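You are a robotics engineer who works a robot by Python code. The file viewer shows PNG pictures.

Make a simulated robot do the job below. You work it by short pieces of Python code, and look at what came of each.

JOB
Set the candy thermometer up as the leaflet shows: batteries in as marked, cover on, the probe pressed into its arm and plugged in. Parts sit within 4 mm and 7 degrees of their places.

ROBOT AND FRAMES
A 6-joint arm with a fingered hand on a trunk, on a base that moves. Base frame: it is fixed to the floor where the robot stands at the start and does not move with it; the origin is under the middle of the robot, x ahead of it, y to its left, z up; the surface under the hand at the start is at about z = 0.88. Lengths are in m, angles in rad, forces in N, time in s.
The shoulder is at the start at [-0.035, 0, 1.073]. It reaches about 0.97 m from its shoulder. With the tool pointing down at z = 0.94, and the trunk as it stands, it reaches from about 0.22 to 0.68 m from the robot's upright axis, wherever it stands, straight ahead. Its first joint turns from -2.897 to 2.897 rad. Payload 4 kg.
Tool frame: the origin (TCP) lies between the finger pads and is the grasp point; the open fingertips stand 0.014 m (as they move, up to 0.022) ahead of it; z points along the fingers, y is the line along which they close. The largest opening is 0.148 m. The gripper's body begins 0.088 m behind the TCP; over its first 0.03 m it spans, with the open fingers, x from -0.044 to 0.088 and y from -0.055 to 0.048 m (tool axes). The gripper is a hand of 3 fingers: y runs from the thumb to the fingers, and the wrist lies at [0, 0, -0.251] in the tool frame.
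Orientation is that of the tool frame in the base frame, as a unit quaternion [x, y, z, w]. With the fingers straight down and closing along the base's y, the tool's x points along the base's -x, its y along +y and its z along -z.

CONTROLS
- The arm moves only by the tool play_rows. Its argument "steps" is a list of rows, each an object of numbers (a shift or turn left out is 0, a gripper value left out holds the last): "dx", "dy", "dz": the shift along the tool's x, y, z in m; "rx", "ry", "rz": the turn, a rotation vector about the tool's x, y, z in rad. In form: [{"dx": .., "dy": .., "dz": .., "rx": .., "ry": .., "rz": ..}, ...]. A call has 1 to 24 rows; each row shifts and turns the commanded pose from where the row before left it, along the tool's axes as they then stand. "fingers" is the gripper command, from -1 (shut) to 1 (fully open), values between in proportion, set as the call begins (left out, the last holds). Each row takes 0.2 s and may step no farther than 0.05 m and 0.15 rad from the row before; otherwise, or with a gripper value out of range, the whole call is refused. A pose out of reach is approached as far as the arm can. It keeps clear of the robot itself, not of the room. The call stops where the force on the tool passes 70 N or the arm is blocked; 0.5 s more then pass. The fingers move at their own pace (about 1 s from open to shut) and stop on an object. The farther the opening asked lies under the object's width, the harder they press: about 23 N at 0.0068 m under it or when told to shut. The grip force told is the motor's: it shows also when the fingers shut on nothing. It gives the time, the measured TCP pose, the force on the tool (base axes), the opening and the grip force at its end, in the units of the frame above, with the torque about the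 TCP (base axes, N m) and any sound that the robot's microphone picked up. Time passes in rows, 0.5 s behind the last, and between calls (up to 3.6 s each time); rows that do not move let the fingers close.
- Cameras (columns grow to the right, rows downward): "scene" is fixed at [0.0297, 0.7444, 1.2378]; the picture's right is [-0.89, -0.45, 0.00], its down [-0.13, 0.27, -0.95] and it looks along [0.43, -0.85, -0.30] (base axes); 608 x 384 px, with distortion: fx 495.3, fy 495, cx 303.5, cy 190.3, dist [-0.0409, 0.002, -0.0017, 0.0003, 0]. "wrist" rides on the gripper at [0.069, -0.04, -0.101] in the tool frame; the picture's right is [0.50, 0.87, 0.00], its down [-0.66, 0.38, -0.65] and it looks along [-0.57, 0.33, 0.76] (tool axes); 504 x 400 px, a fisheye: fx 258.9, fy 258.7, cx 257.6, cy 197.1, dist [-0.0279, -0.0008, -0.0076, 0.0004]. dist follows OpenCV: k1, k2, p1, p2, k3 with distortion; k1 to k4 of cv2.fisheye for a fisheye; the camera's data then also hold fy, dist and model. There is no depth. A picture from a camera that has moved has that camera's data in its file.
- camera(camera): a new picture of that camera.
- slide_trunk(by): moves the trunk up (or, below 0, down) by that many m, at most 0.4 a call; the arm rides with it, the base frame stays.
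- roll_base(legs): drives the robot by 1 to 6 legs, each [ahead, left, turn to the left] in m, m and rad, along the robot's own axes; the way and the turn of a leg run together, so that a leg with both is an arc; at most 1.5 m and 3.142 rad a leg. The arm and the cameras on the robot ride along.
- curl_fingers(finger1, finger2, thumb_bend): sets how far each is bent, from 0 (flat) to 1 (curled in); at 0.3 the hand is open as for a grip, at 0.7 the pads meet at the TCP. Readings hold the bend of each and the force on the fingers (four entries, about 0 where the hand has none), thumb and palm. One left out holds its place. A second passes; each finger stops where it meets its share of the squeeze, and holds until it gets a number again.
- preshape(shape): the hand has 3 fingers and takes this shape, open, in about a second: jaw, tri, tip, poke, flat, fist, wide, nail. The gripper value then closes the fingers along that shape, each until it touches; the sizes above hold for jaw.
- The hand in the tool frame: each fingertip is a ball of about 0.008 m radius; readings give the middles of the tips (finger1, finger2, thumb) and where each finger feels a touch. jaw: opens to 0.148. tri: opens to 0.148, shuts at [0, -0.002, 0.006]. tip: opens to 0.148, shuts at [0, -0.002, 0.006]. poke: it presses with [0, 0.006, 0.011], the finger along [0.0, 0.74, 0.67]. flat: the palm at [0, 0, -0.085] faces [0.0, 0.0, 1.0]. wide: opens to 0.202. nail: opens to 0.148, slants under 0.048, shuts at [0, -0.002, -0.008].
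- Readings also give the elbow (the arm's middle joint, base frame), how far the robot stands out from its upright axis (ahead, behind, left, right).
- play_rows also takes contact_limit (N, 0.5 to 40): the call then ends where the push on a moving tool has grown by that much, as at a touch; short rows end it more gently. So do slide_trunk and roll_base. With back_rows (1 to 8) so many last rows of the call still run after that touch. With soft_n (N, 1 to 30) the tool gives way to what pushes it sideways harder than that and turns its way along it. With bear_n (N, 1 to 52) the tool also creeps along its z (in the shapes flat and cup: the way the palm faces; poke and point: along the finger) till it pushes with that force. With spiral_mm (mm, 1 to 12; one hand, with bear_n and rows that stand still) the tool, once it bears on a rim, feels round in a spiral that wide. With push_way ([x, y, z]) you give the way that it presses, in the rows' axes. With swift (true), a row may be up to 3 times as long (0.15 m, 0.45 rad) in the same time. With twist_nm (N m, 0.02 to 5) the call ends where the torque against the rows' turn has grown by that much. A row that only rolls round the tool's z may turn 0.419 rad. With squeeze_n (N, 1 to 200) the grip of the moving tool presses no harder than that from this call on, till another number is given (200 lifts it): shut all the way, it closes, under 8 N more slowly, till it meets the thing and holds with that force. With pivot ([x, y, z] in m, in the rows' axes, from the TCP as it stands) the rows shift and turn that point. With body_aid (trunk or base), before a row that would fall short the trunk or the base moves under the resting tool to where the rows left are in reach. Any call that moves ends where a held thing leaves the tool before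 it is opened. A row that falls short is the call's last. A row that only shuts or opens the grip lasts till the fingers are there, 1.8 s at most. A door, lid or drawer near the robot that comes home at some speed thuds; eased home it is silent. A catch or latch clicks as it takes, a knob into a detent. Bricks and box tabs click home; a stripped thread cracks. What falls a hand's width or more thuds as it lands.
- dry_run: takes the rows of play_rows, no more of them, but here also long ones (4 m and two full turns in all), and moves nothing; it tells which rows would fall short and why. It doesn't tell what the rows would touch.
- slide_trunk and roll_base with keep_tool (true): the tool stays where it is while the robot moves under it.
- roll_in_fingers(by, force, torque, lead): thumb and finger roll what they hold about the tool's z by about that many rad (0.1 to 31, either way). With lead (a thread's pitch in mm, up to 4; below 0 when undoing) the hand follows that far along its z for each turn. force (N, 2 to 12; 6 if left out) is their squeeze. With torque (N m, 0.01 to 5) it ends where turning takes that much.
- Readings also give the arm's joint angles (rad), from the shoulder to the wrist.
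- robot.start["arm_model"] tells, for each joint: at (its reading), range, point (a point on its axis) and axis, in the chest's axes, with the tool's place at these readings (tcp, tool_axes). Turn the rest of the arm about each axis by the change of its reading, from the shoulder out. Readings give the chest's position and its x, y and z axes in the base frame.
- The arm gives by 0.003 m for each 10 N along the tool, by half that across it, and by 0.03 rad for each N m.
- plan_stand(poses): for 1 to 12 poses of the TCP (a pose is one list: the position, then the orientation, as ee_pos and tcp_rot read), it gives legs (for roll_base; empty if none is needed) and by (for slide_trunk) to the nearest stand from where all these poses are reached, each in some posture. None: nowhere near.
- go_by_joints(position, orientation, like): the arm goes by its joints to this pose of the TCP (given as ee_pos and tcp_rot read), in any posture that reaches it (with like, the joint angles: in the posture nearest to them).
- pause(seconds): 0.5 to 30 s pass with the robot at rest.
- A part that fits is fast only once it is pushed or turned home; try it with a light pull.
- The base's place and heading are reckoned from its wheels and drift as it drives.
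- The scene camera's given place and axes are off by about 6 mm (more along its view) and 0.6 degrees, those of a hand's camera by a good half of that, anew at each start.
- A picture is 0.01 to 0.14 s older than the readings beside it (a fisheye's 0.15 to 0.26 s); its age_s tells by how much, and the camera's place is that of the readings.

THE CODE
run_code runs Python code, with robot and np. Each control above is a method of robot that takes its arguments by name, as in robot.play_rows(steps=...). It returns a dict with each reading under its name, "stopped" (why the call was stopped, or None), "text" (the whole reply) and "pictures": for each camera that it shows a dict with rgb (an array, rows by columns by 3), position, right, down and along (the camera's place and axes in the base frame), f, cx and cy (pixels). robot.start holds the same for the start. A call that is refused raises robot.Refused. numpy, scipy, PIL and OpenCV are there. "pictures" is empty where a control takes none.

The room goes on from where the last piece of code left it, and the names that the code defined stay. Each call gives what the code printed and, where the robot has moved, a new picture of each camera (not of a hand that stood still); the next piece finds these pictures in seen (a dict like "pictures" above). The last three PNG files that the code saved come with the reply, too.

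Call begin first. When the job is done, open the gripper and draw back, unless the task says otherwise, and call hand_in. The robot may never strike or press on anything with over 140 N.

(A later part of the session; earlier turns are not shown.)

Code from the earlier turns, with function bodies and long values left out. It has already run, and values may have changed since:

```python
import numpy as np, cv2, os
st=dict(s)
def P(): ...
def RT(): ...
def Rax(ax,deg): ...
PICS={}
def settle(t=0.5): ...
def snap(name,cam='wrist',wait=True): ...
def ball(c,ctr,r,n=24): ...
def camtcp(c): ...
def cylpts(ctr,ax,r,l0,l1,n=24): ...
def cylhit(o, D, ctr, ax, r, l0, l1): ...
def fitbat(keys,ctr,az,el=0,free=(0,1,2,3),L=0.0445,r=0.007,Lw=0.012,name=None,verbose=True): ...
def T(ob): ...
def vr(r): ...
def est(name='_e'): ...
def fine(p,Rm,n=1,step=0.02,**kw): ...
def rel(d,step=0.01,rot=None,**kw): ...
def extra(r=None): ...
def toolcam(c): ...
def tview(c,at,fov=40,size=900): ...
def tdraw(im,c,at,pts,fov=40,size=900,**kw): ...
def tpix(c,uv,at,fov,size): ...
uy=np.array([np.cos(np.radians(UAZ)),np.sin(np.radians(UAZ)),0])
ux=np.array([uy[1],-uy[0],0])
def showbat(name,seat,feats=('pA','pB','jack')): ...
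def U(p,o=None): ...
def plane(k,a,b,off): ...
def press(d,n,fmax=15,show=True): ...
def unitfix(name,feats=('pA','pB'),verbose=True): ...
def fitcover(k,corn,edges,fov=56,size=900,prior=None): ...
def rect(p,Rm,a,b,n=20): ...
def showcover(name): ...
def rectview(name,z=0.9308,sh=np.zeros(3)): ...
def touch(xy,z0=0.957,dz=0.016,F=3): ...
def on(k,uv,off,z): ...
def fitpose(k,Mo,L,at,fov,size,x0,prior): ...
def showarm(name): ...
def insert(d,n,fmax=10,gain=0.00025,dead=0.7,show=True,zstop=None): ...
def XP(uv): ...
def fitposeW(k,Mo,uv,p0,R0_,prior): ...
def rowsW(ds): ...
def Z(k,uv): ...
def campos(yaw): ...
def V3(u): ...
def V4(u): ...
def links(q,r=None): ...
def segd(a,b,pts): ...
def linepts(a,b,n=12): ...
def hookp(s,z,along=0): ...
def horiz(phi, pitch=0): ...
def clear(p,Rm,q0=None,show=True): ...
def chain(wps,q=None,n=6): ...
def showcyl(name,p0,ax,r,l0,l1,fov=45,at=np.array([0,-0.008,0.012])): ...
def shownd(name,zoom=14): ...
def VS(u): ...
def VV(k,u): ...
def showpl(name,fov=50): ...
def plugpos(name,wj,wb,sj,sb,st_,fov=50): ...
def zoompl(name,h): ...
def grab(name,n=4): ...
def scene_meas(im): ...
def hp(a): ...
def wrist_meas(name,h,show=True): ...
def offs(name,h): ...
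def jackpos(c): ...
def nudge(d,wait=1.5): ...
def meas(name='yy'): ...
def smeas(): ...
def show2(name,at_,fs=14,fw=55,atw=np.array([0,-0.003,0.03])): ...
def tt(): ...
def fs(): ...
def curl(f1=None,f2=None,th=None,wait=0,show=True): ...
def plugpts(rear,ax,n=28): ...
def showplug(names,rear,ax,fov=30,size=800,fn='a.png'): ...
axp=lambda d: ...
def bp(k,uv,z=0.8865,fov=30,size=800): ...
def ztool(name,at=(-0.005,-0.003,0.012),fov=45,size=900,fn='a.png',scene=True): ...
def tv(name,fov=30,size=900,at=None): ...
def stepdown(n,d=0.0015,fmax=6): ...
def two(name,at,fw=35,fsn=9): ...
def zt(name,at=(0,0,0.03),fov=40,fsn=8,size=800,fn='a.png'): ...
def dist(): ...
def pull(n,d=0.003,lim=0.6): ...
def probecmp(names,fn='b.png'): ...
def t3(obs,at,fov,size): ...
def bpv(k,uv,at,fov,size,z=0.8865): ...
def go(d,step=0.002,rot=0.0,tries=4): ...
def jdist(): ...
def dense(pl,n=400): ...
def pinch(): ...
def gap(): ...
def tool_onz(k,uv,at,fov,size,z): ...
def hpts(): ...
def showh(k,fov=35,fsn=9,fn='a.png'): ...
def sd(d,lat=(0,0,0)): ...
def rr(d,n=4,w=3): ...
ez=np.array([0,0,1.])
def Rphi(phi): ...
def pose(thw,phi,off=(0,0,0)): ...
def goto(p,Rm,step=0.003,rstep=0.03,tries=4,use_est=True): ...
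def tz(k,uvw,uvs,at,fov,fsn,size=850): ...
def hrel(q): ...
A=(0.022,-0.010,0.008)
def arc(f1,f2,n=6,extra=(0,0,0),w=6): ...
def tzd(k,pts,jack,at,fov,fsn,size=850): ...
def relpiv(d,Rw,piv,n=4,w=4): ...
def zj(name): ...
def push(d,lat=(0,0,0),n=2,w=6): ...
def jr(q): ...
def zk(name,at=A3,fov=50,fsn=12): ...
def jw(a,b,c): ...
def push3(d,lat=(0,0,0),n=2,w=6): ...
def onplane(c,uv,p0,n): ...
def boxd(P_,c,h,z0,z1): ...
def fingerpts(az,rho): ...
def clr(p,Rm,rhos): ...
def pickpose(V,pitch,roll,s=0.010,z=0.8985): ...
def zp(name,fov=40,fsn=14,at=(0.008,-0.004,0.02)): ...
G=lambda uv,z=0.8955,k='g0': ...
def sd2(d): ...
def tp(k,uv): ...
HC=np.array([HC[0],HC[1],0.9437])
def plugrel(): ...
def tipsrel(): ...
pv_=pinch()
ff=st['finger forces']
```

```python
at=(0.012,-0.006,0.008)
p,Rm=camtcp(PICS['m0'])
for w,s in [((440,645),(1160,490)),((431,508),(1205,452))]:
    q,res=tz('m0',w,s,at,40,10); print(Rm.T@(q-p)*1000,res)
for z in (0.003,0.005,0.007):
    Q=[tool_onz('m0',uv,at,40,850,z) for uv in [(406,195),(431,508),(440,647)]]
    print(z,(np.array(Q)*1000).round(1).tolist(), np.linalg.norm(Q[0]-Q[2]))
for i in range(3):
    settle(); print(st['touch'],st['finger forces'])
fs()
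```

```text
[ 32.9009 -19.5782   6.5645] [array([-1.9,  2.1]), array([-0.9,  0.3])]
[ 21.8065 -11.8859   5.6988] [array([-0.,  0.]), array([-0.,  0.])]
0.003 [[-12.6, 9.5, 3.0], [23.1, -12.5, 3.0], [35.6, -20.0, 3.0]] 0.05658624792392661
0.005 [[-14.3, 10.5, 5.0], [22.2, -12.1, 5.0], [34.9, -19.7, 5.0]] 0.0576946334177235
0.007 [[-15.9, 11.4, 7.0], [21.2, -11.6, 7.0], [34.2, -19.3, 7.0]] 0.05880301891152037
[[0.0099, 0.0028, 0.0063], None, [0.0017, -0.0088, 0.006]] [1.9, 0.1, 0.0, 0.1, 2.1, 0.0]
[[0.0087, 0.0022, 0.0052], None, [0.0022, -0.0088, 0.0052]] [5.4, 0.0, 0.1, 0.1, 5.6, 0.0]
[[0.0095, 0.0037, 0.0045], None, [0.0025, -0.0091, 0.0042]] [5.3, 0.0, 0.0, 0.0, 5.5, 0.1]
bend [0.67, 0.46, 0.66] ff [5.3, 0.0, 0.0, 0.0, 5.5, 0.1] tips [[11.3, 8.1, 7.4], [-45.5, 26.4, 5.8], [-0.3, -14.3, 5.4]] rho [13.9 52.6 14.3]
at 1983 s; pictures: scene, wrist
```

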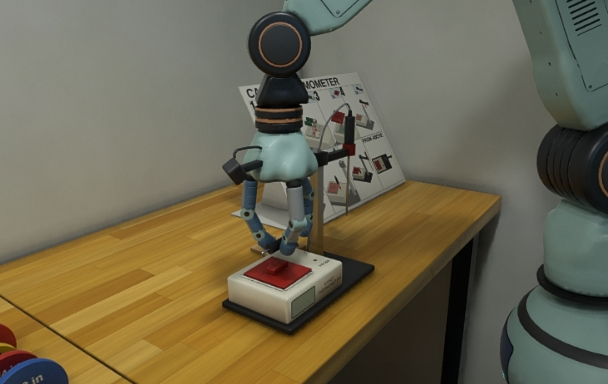

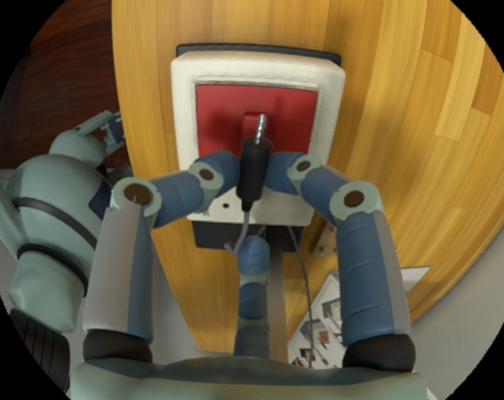

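```python
go([0,0,-0.018],step=0.005)
curl(f1=0.672,th=0.672,wait=0.5)
for i in range(4):
    settle(); print(st.get('touch'),st['finger forces'],st['mean force'])
fs(); tipsrel()
out=zt('m0',at=(0.012,-0.006,0.008),fov=40,fsn=10,size=850,fn='a.png')
```

```text
t 1984.5 p [0.3332 0.2086 0.9604] z [-0.002  0.008 -1.   ] y [ 0.817 -0.577 -0.006] F [0.2, 0.2, 0.0] M [-0.02, 0.0, -0.01] w 0.0102 g 5.3 stop None
bend [0.65, 0.46, 0.67] ff [4.9, 0.1, 0.0, 0.0, 5.2, 0.0] tips [[15.0, 7.1, 6.0], [-45.5, 26.4, 5.8], [0.1, -12.6, 5.7]] rho [16.6 52.6 12.6]
[[0.0111, 0.0018, 0.0057], None, [0.0039, -0.0077, 0.0047]] [4.8, 0.0, 0.1, 0.0, 5.1, 0.0] [0.18, -0.34, 0.08]
[[0.0119, 0.0027, 0.0052], None, [0.0035, -0.0075, 0.0052]] [4.8, 0.1, 0.0, 0.1, 5.1, 0.0] [-0.25, -0.1, -0.03]
[[0.0121, 0.0021, 0.0048], None, [0.0041, -0.0082, 0.0054]] [4.8, 0.0, 0.0, 0.0, 5.1, 0.0] [-0.21, -0.29, -0.34]
[[0.0123, 0.0023, 0.005], None, [0.0047, -0.0076, 0.0048]] [4.8, 0.0, 0.1, 0.0, 5.0, 0.0] [0.26, -0.26, -0.07]
bend [0.65, 0.46, 0.67] ff [4.8, 0.0, 0.1, 0.0, 5.0, 0.0] tips [[15.0, 7.1, 6.0], [-45.5, 26.4, 5.8], [0.1, -12.6, 5.7]] rho [16.6 52.6 12.6]
tips [[12.3, -2.8, 953.3], [3.1, -65.6, 952.9], [-11.9, -7.5, 953.6]]
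at 1988 s; pictures: scene, wrist, _v.png, a.png
```

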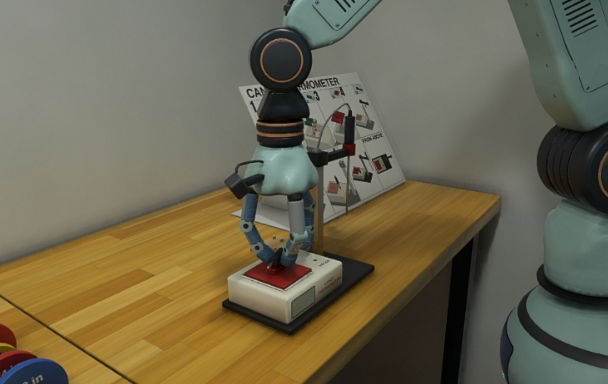

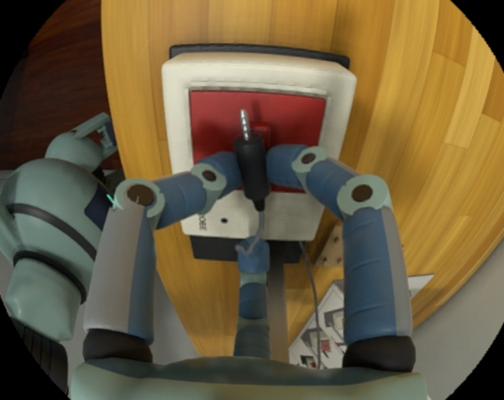

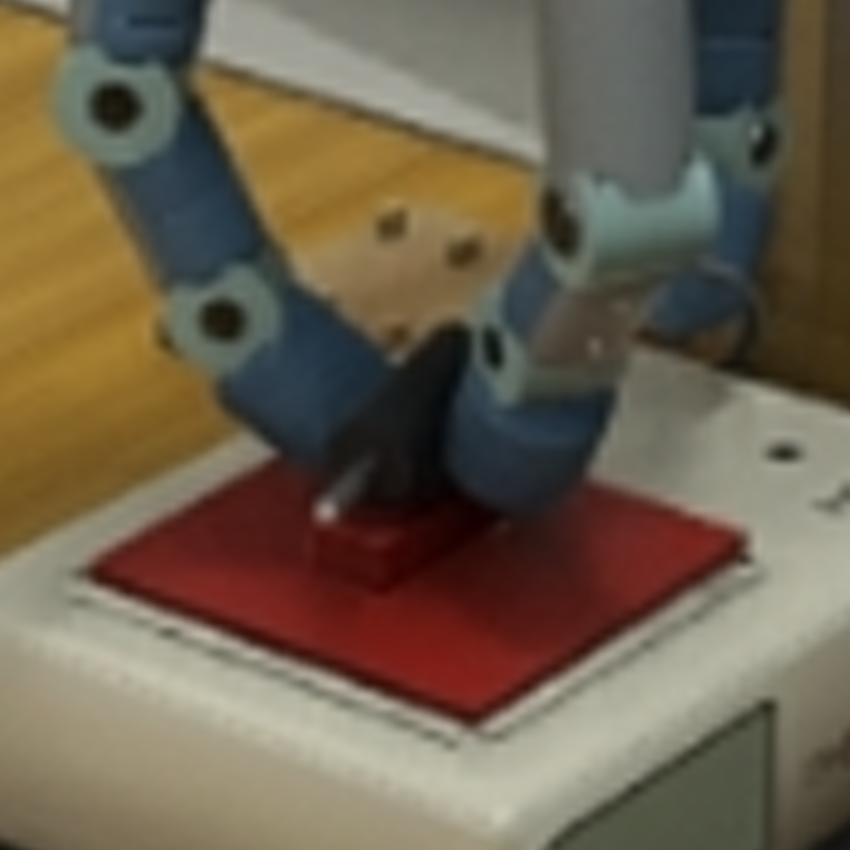

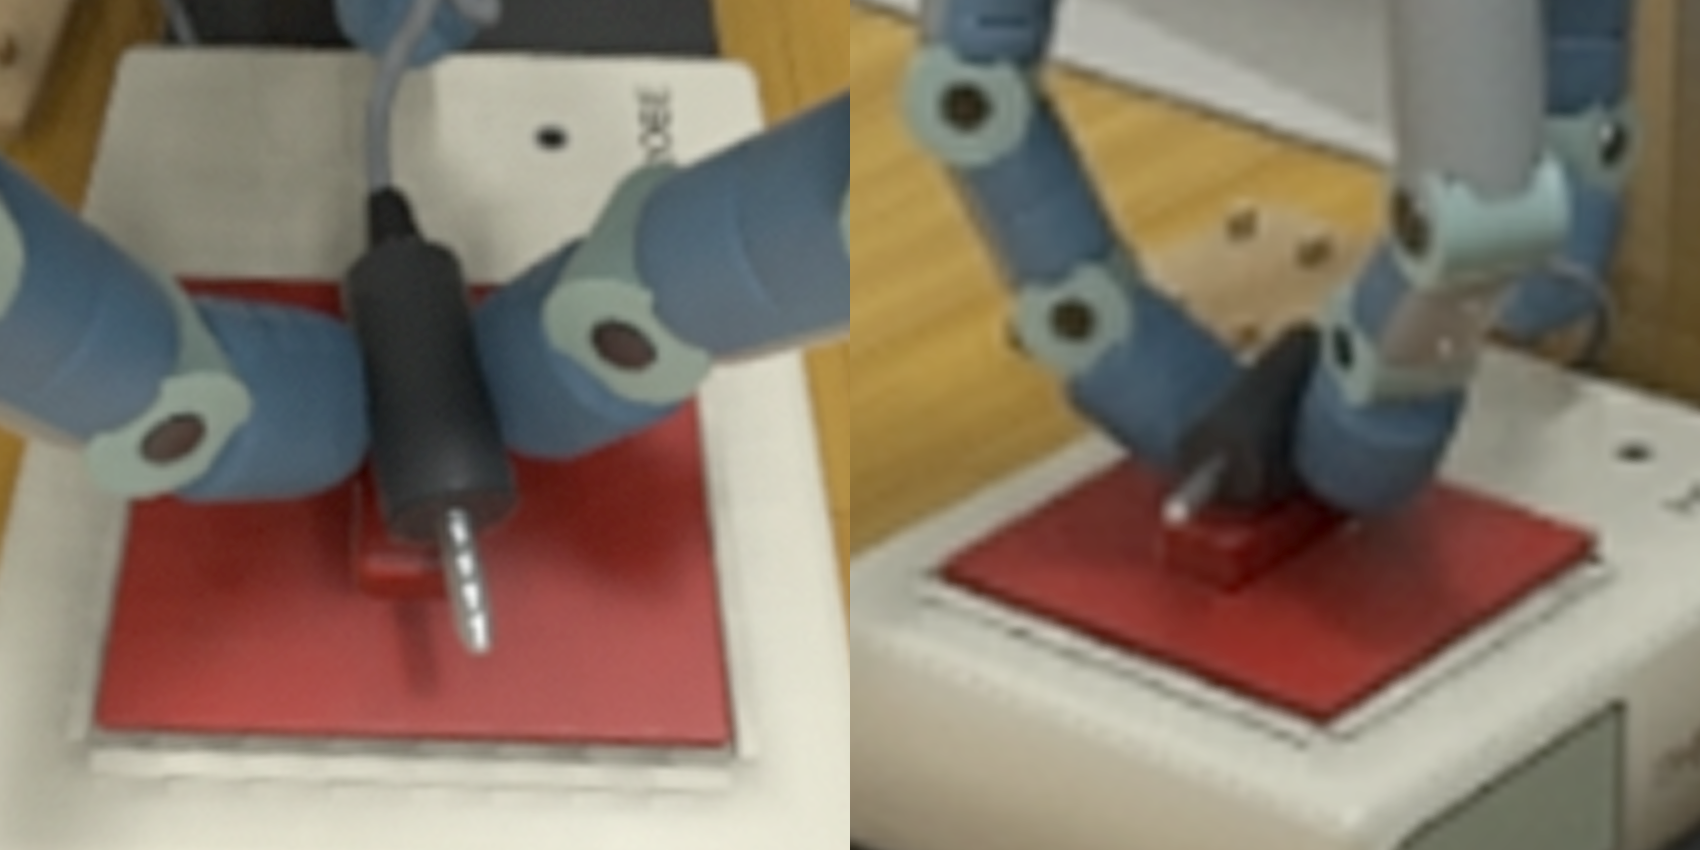

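```python
go([0,0,0.017],step=0.002)
out=zt('m0',at=(0.012,-0.006,0.008),fov=40,fsn=10,size=850,fn='a.png'); fs()
for i in range(3):
    settle(); print(st.get('touch'),st['finger forces'])
```

```text
t 1990.6 p [0.3328 0.2091 0.9753] z [-0.002  0.008 -1.   ] y [ 0.817 -0.577 -0.006] F [-0.6, 0.0, -0.9] M [0.0, -0.02, -0.05] w 0.0101 g 4.8 stop None
bend [0.65, 0.46, 0.67] ff [4.9, 0.0, 0.0, 0.0, 5.1, 0.0] tips [[15.0, 7.1, 6.0], [-45.5, 26.4, 5.8], [0.1, -12.6, 5.7]] rho [16.6 52.6 12.6]
[[0.0125, 0.0023, 0.0046], None, [0.0038, -0.0079, 0.0054]] [5.0, 0.0, 0.1, 0.1, 5.1, 0.0]
[[0.0118, 0.0021, 0.0045], None, [0.0045, -0.0076, 0.0048]] [4.9, 0.0, 0.1, 0.1, 5.2, 0.0]
[[0.0124, 0.0024, 0.0046], None, [0.004, -0.0083, 0.0046]] [4.8, 0.0, 0.1, 0.0, 5.2, 0.0]
at 1993 s; pictures: scene, wrist, _v.png, a.png
```

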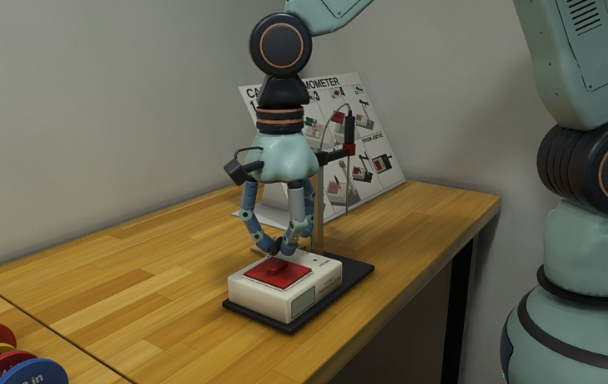

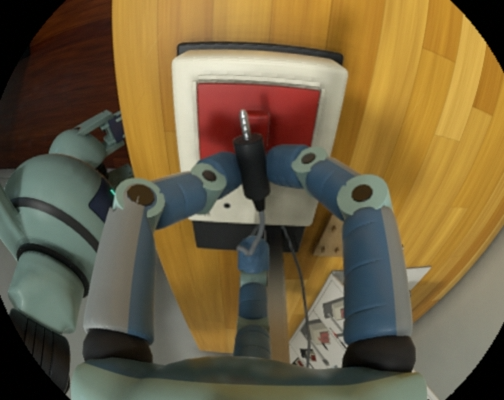

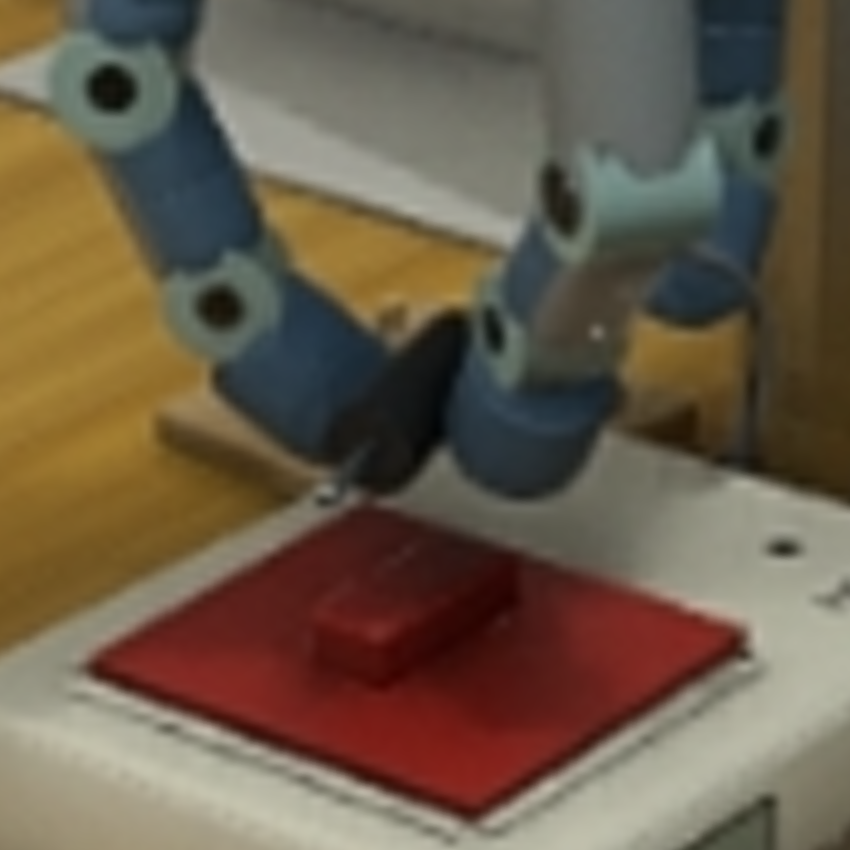

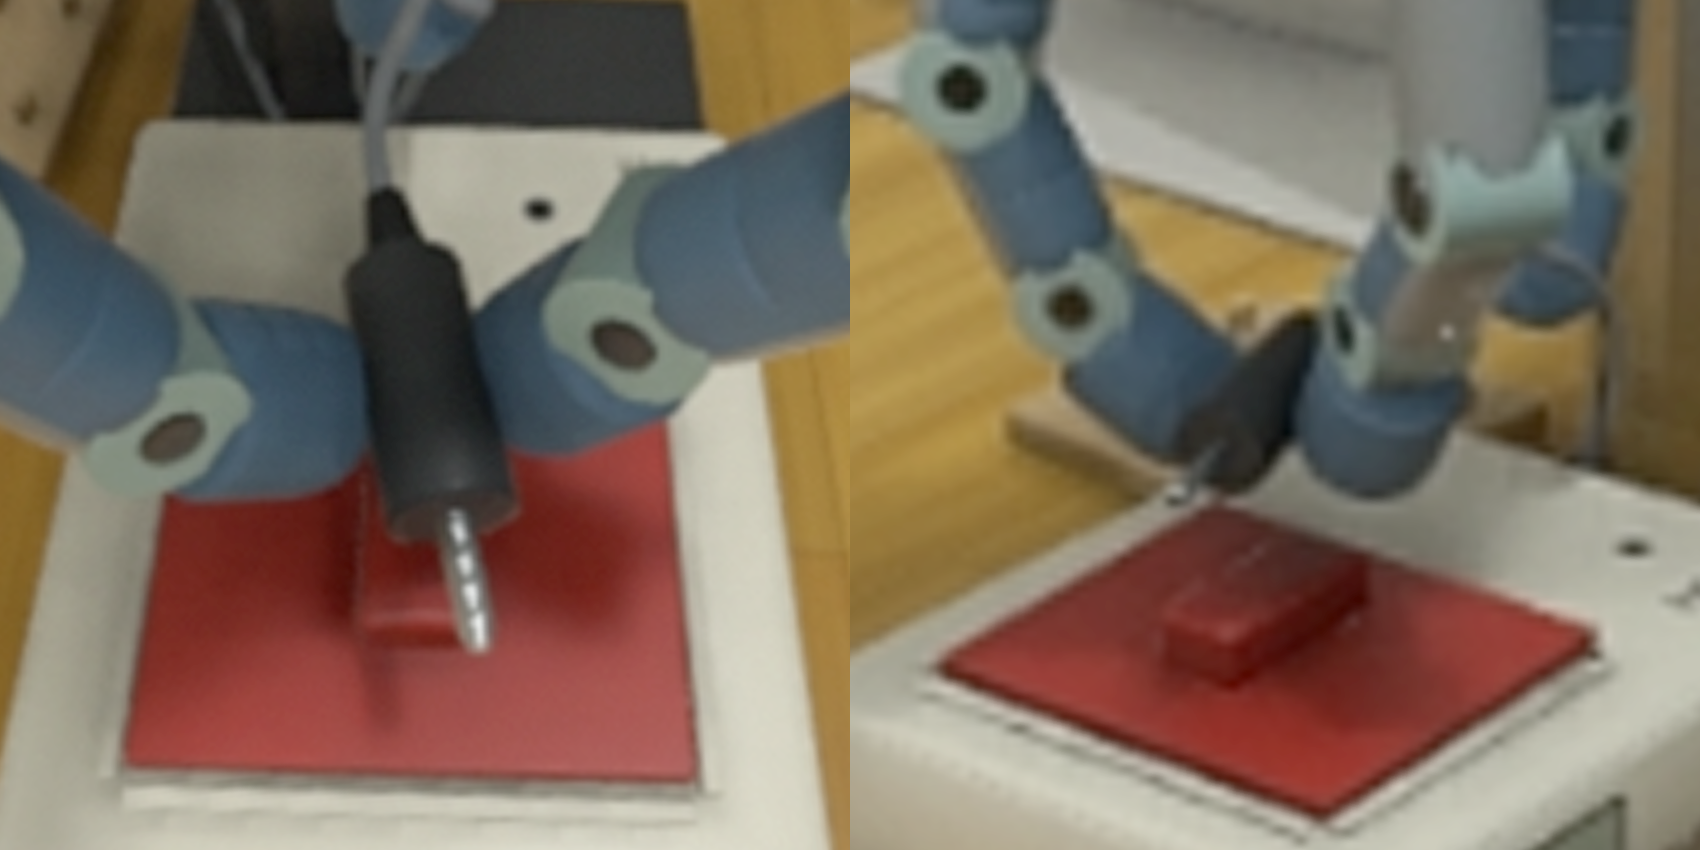

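```python
at=(0.012,-0.006,0.008); p,Rm=camtcp(PICS['m0'])
q,res=tz('m0',(476,650),(1178,495),at,40,10); tipT=Rm.T@(q-p); print(tipT*1000,res)
print([ (tool_onz('m0',uv,at,40,850,z)*1000).round(1) for uv,z in [((385,190),0.001),((455,512),0.004),((476,652),0.0055)]])
t=tt(); pT=(t[0]+t[2])/2; uT=(t[0]-t[2]); uT/=np.linalg.norm(uT)
tipT=(tipT+tool_onz('m0',(476,652),at,40,850,tipT[2]))/2
a0=tipT-pT; Lp=np.linalg.norm(a0); print('lateral',a0@uT); a0-=uT*(a0@uT); a0/=np.linalg.norm(a0); d0=np.cross(a0,uT)
print(uT,a0,d0,Lp)
Cc=np.array([HC[0],HC[1],0.9385])-uy*0.0175-ux*((tipT-pT)@uT)*0.6
chain([pose(32,32,-uy*0.006+ez*0.02),pose(32,32),pose(88,32)])
goto(*pose(32,32,-uy*0.006+ez*0.02))
out=zt('m1',at=A,fov=50,fsn=14,size=850,fn='a.png'); p,Rm=est(); print('pin model',hrel(p+Rm@tipT))
```

```text
[ 32.2774 -22.7029   6.7671] [array([-1. ,  1.1]), array([-0.5,  0.2])]
[array([-10.5,  11.1,   1. ]), array([ 21.9, -14.6,   4. ]), array([ 33.6, -22.8,   5.5])]
lateral -0.0007148221807031434
[0.6032 0.7975 0.0121] [ 0.797  -0.6033  0.0288] [-0.0303  0.0077  0.9995] 0.03210315144355518
[0.326 0.169 0.984] q [-0.7   0.3  -0.    1.85 -0.46  1.32  1.74] err 0.0 elbow [0.13 0.09 1.39] {'stand': [0.29, 0.288, 0.238, 0.13], 'leaf': [0.488, 0.457, 0.4, 0.3]}
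[0.327 0.174 0.964] q [-0.7   0.34 -0.    1.85 -0.47  1.28  1.76] err 0.0 elbow [0.14 0.1  1.39] {'stand': [0.284, 0.282, 0.232, 0.136], 'leaf': [0.488, 0.45, 0.399, 0.298]}
[0.331 0.2   0.979] q [-0.74  0.36 -0.    1.76 -0.45  1.35  1.76] err 0.0 elbow [0.14 0.11 1.38] {'stand': [0.284, 0.293, 0.257, 0.161], 'leaf': [0.488, 0.458, 0.422, 0.323]}
est [0.3273 0.1682 0.9869] err [ 1.5 -0.4  2.5] rot [-0.2  0.2  0.3] F [0.17, -0.18, 0.03] gap 24.7 [4.7, 0.0, 0.1, 0.0, 5.1, 0.0]
pin model [  1.2 -23.6 960.9]
at 2002 s; pictures: scene, wrist, _v.png, a.png
```

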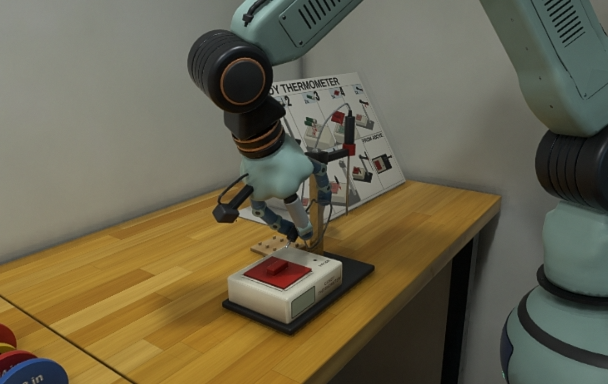

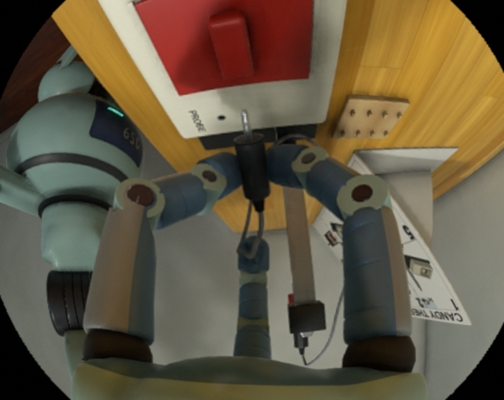

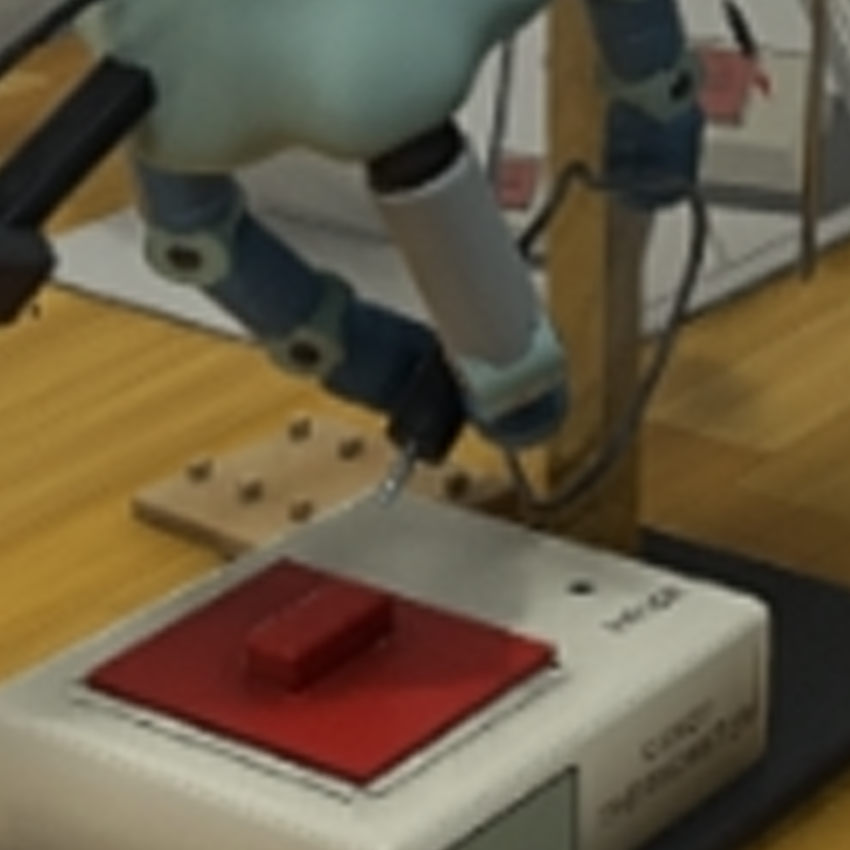

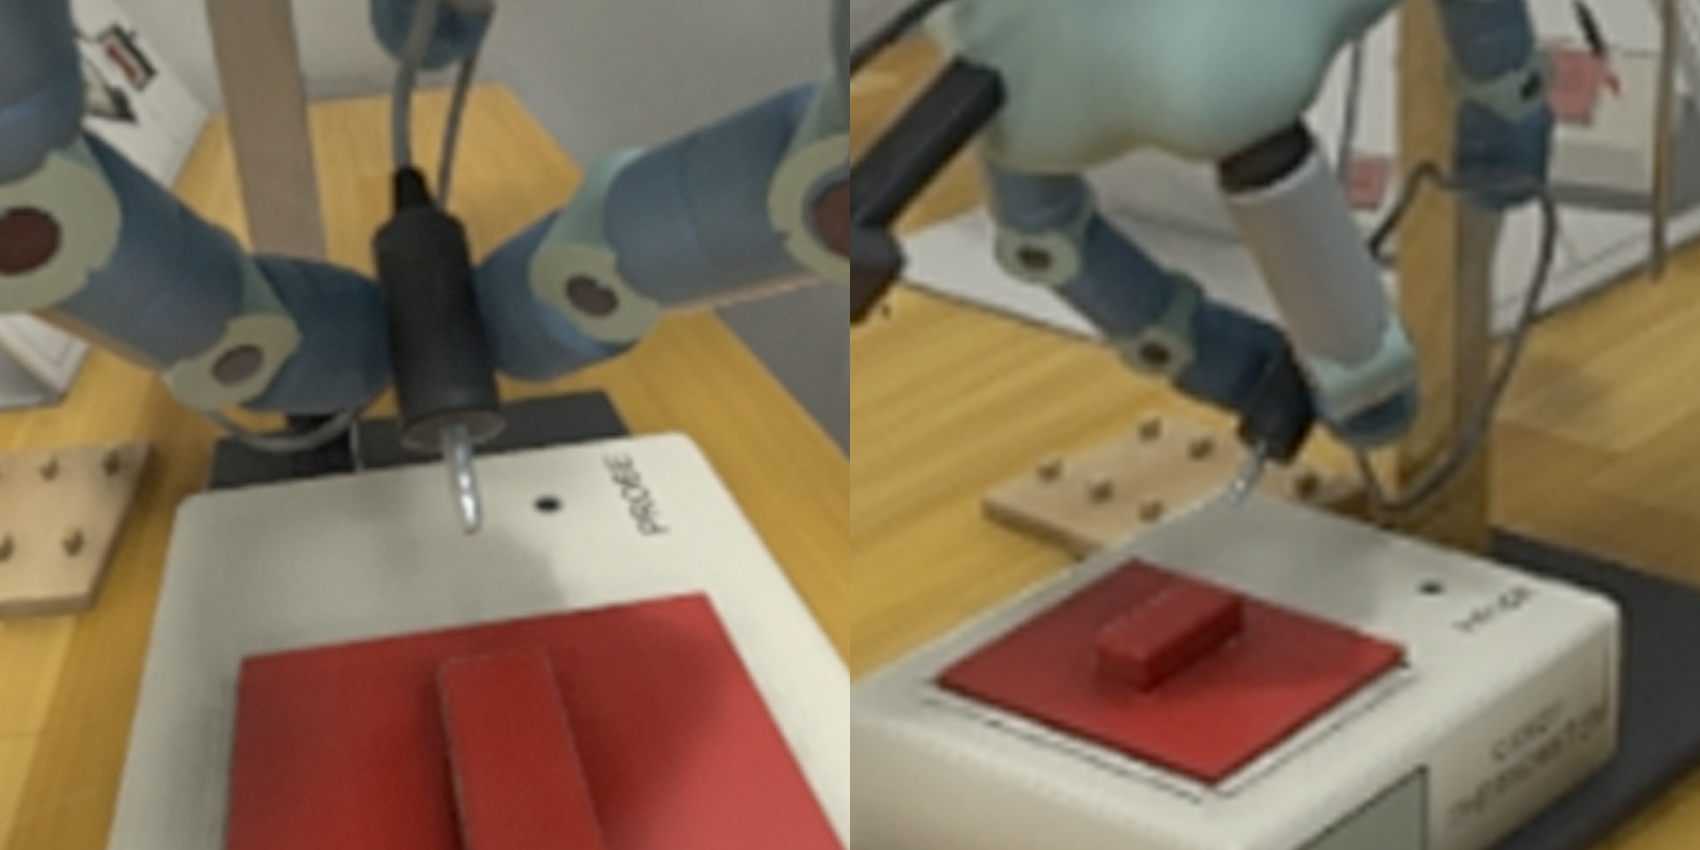

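```python
q,res=tz('m1',(471,531),(1234,503),A,50,14); print('pin',hrel(q),res)
dz=0.9388-(q[2]+0.9609)/2
rr(ez*dz-ux*0.001,n=12,w=4); p,Rm=est(); print('pin model',hrel(p+Rm@tipT))
zc=(p+Rm@tipT)[2]+(q[2]-0.9609)/2
rr(uy*0.003+ez*(0.9388-zc),n=3,w=6); print(st['mean force'])
for i in range(6):
    rr(uy*0.0012,n=1,w=8); F=np.array(st['mean force']); print(i,'Fuy %.2f Fz %.2f'%(F@uy,F[2]),st['finger forces'],'gap %.1f'%gap())
    if F@uy<-0.6: break
out=zt('m3',at=A,fov=50,fsn=14,size=850,fn='a.png')
p,Rm=est(); print('pin model',hrel(p+Rm@tipT),'pinch',hrel(p+Rm@pinch()))
```

```text
pin [  1.9 -25.1 959.3] [array([ 0.1, -0.8]), array([ 0.1, -0.2])]
pin model [ -1.4 -24.  938.7]
[-0.09, -0.32, 0.07]
0 Fuy -0.23 Fz -0.25 [4.2, 0.0, 0.1, 0.0, 4.1, 0.0] gap 24.3
1 Fuy -1.00 Fz 0.02 [4.2, 0.0, 0.0, 0.0, 4.2, 0.0] gap 24.3
pin model [ -1.3 -17.  939.7] pinch [ -0.2 -44.4 956.9]
at 2016 s; pictures: scene, wrist, _v.png, a.png
```

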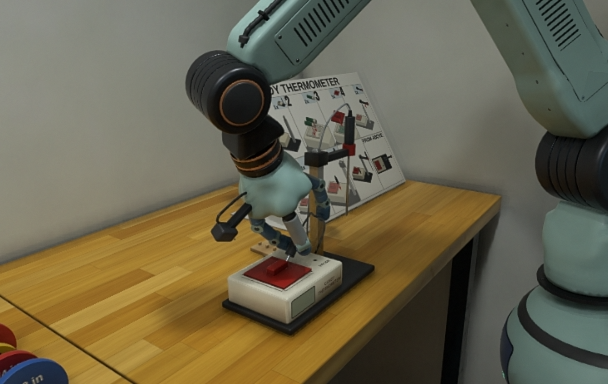

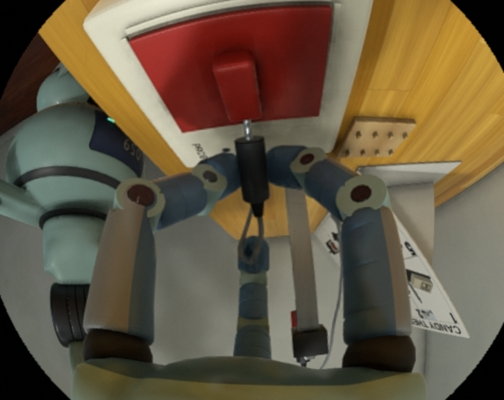

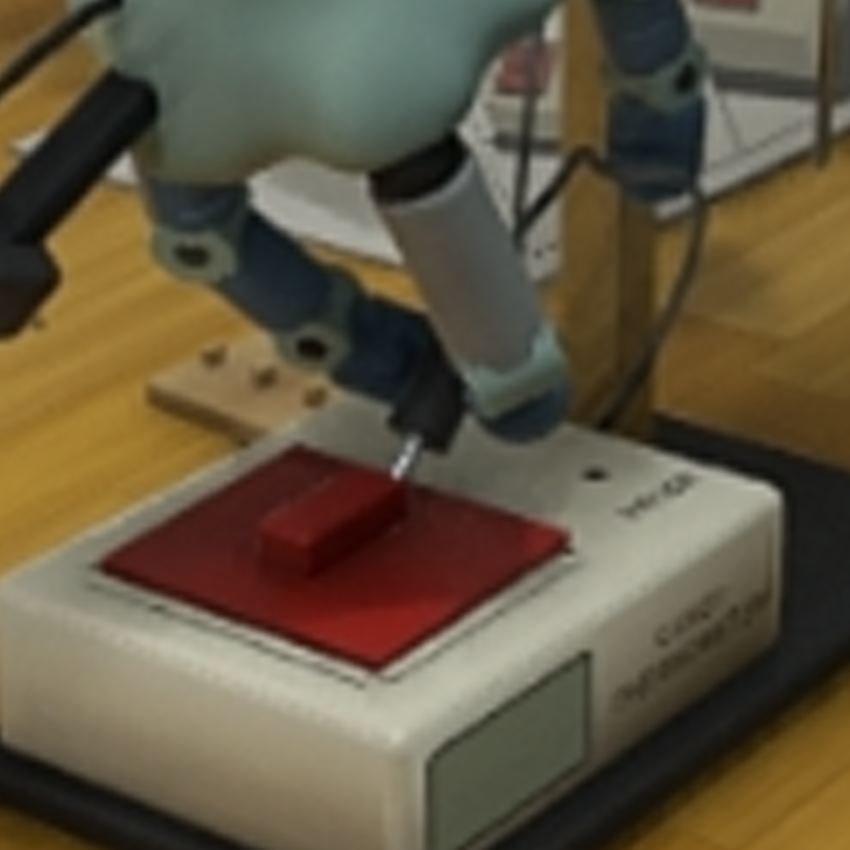

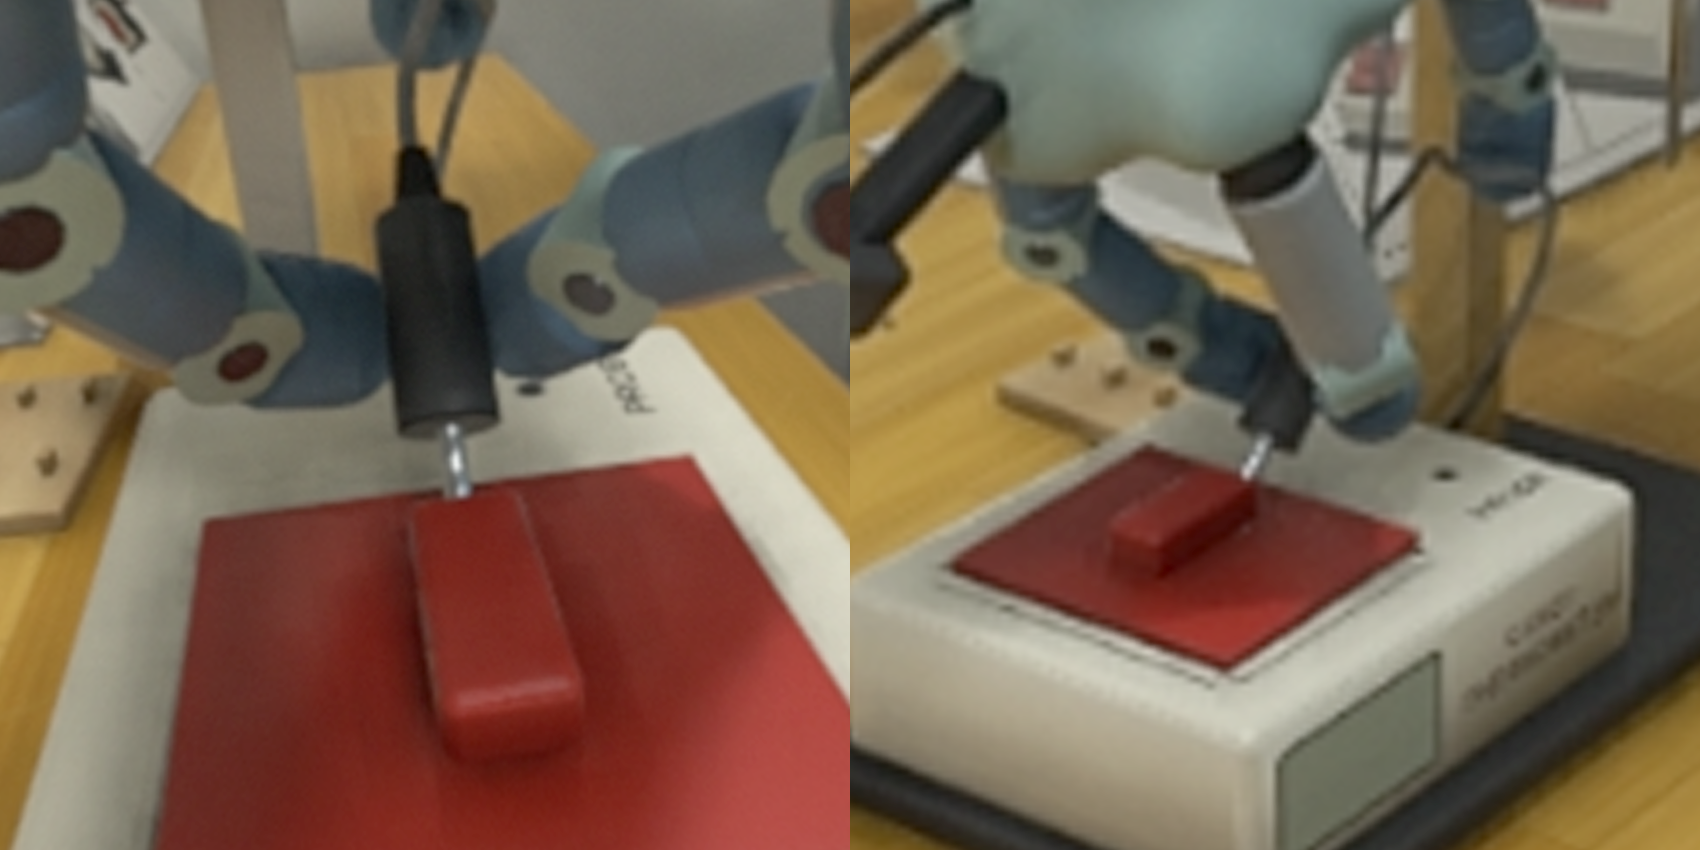

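```python
def wedge(n=3):
    T=[]
    for i in range(n):
        settle()
        if st.get('touch') and st['touch'][0] and st['touch'][2]: T.append([st['touch'][0],st['touch'][2]])
    T=np.mean(T,0); t=tt(); off=T.mean(0)-(t[0]+t[2])/2
    print('touch',(T*1000).round(1).tolist(),'tips',(t[[0,2]]*1000).round(1).tolist(),'offset fwd %.1f down %.1f'%(off@a0*1000,off@d0*1000),st['finger forces'],st['mean force'])
wedge(4)
```

```text
touch [[11.7, 2.0, 3.8], [4.1, -7.9, 2.8]] tips [[15.0, 7.1, 6.0], [-0.1, -11.9, 5.7]] offset fwd 0.6 down -2.5 [4.1, 0.0, 0.0, 0.0, 4.1, 0.0] [-0.31, -0.09, -0.17]
at 2018 s; pictures: scene, wrist
```

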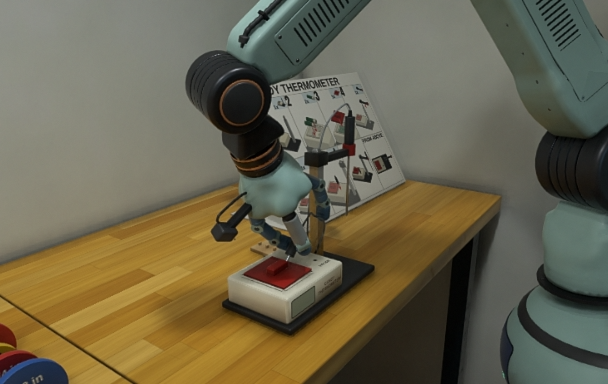

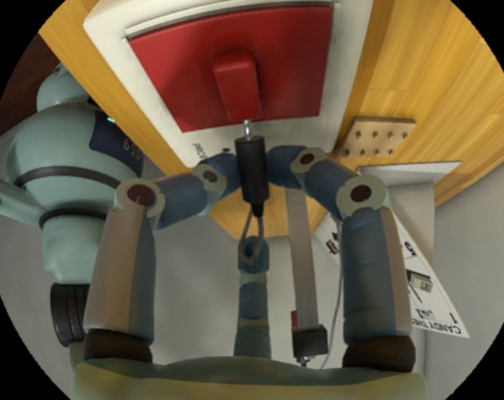

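```python
rr(-uy*0.003+ez*0.001,n=3,w=1); rr(ez*0.018,n=9,w=2)
Rf=Rphi(0); 
goto(np.array([HC[0],HC[1],0.968])-uy*0.001-Rf@pT,Rf,step=0.003,rstep=0.03)
wedge(2); tipsrel()
rr(-ez*0.011,n=8,w=3); tipsrel()
rearT=pT-a0*0.014-d0*0.005; axT=a0.copy()
snap('p5');snap('p5s','scene',wait=False);showh('p5')
```

```text
est [0.3347 0.2127 0.9736] err [ 2.  -0.8  0. ] rot [ 0.1 -0.5 -0.2] F [-0.15, -0.18, 0.03] gap 28.0 [1.0, 0.1, 0.0, 0.0, 1.0, 0.1]
touch [[10.9, 2.0, 4.9], [4.2, -9.1, 5.0]] tips [[13.7, 7.1, 5.5], [-0.7, -14.1, 6.3]] offset fwd 0.8 down -1.0 [5.8, 0.1, 0.0, 0.0, 5.7, 0.1] [0.1, 0.16, -0.31]
tips [[13.7, -2.6, 968.6], [-6.8, -61.3, 966.0], [-11.8, -1.2, 967.3]]
tips [[12.0, -3.2, 957.5], [-8.5, -61.9, 955.0], [-13.6, -1.8, 956.3]]
at 2030 s; pictures: scene, wrist, a.png
```

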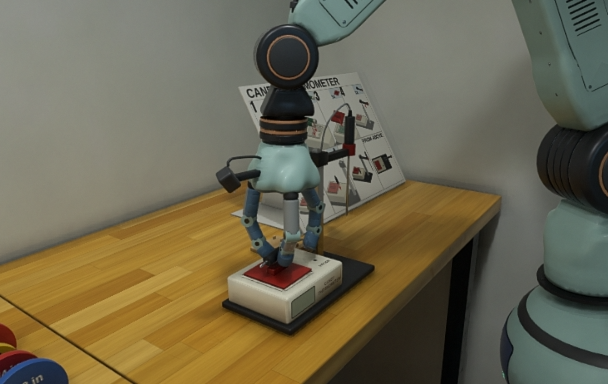

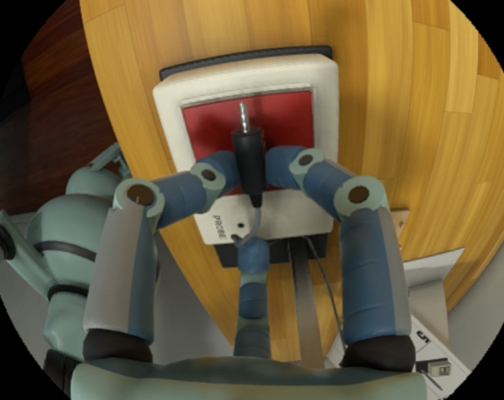

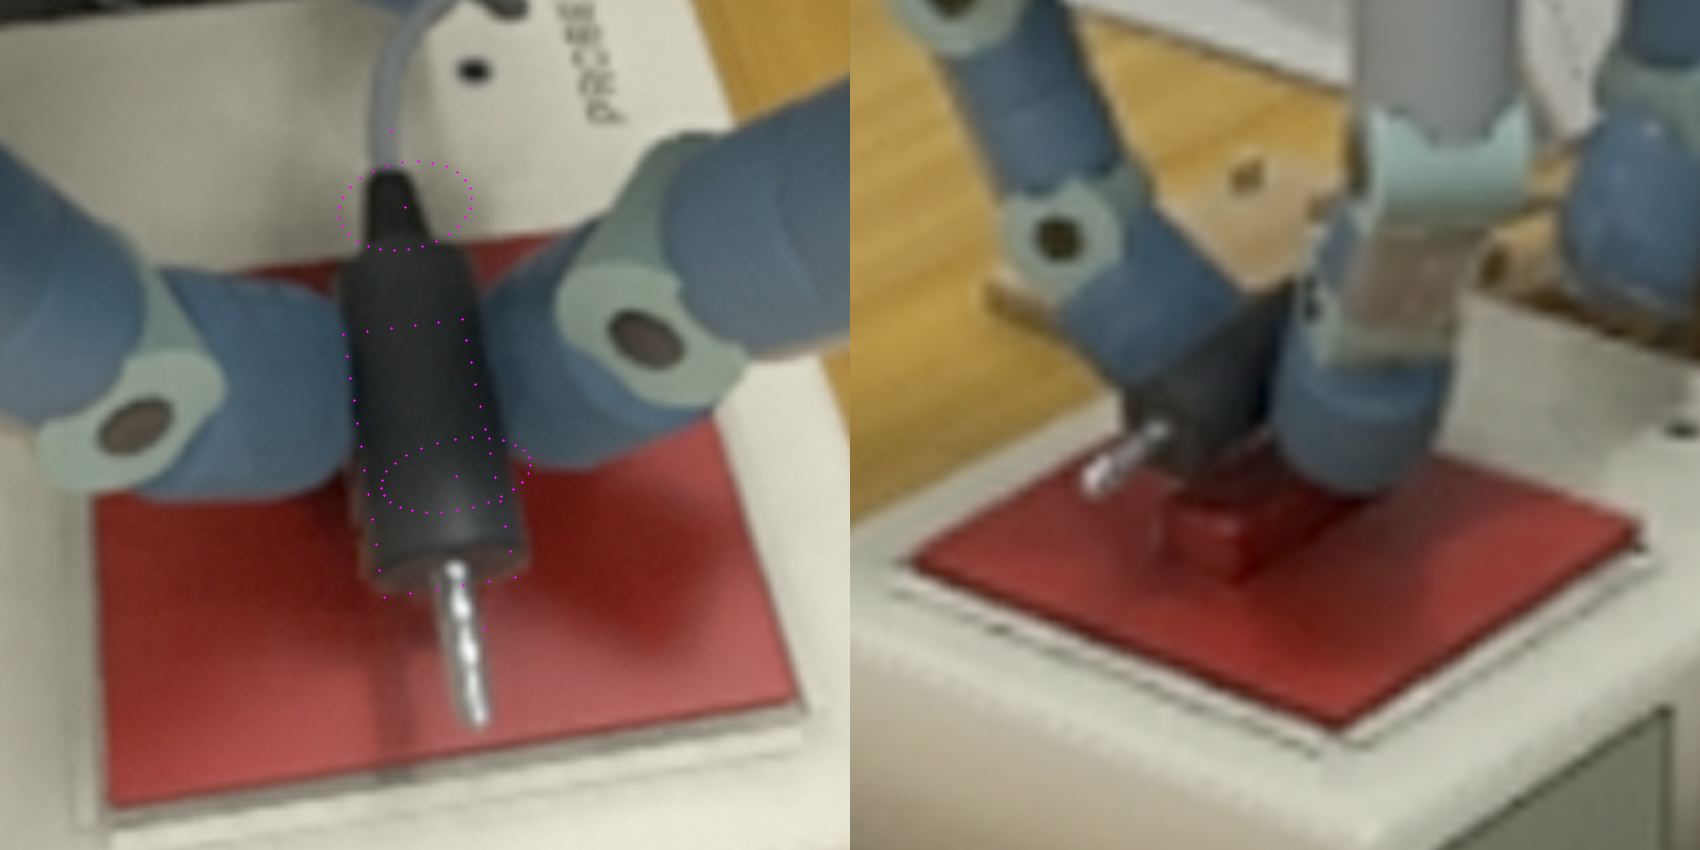

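```python
for i in range(3):
    settle(); print(st['finger forces'],st['bend'])
for i in range(8):
    rr(-ez*0.001,n=1,w=6)
    if 'mean force' not in st: settle()
    print(st['mean force'],st['finger forces'][0],st['finger forces'][4])
    if st['mean force'][2]>1.3: break
wedge(2); tipsrel(); snap('p6');snap('p6s','scene',wait=False);showh('p6')
```

```text
[5.8, 0.0, 0.0, 0.0, 5.6, 0.0] [0.66, 0.46, 0.67]
[5.8, 0.1, 0.0, 0.0, 5.6, 0.1] [0.66, 0.46, 0.67]
[5.9, 0.0, 0.0, 0.0, 5.8, 0.0] [0.66, 0.46, 0.67]
[0.09, 0.01, -0.04] 5.7 5.7
[0.0, -0.33, -0.23] 5.8 5.7
[0.0, 0.14, 0.1] 5.8 5.6
[-0.1, -0.21, 0.13] 5.7 5.7
[-0.13, -0.14, 0.04] 5.7 5.7
[-0.22, 0.04, 0.17] 5.8 5.8
[-0.01, -0.12, 0.0] 5.9 5.8
[0.13, -0.25, 0.58] 5.8 5.8
touch [[10.3, 1.9, 4.8], [3.7, -9.4, 5.4]] tips [[13.7, 7.1, 5.5], [-0.5, -13.1, 6.3]] offset fwd 0.7 down -0.8 [5.8, 0.1, 0.0, 0.1, 5.8, 0.0] [-0.03, -0.09, 0.32]
tips [[11.3, -3.1, 950.1], [-9.1, -61.8, 947.6], [-13.3, -2.1, 948.9]]
at 2045 s; pictures: scene, wrist, a.png
```

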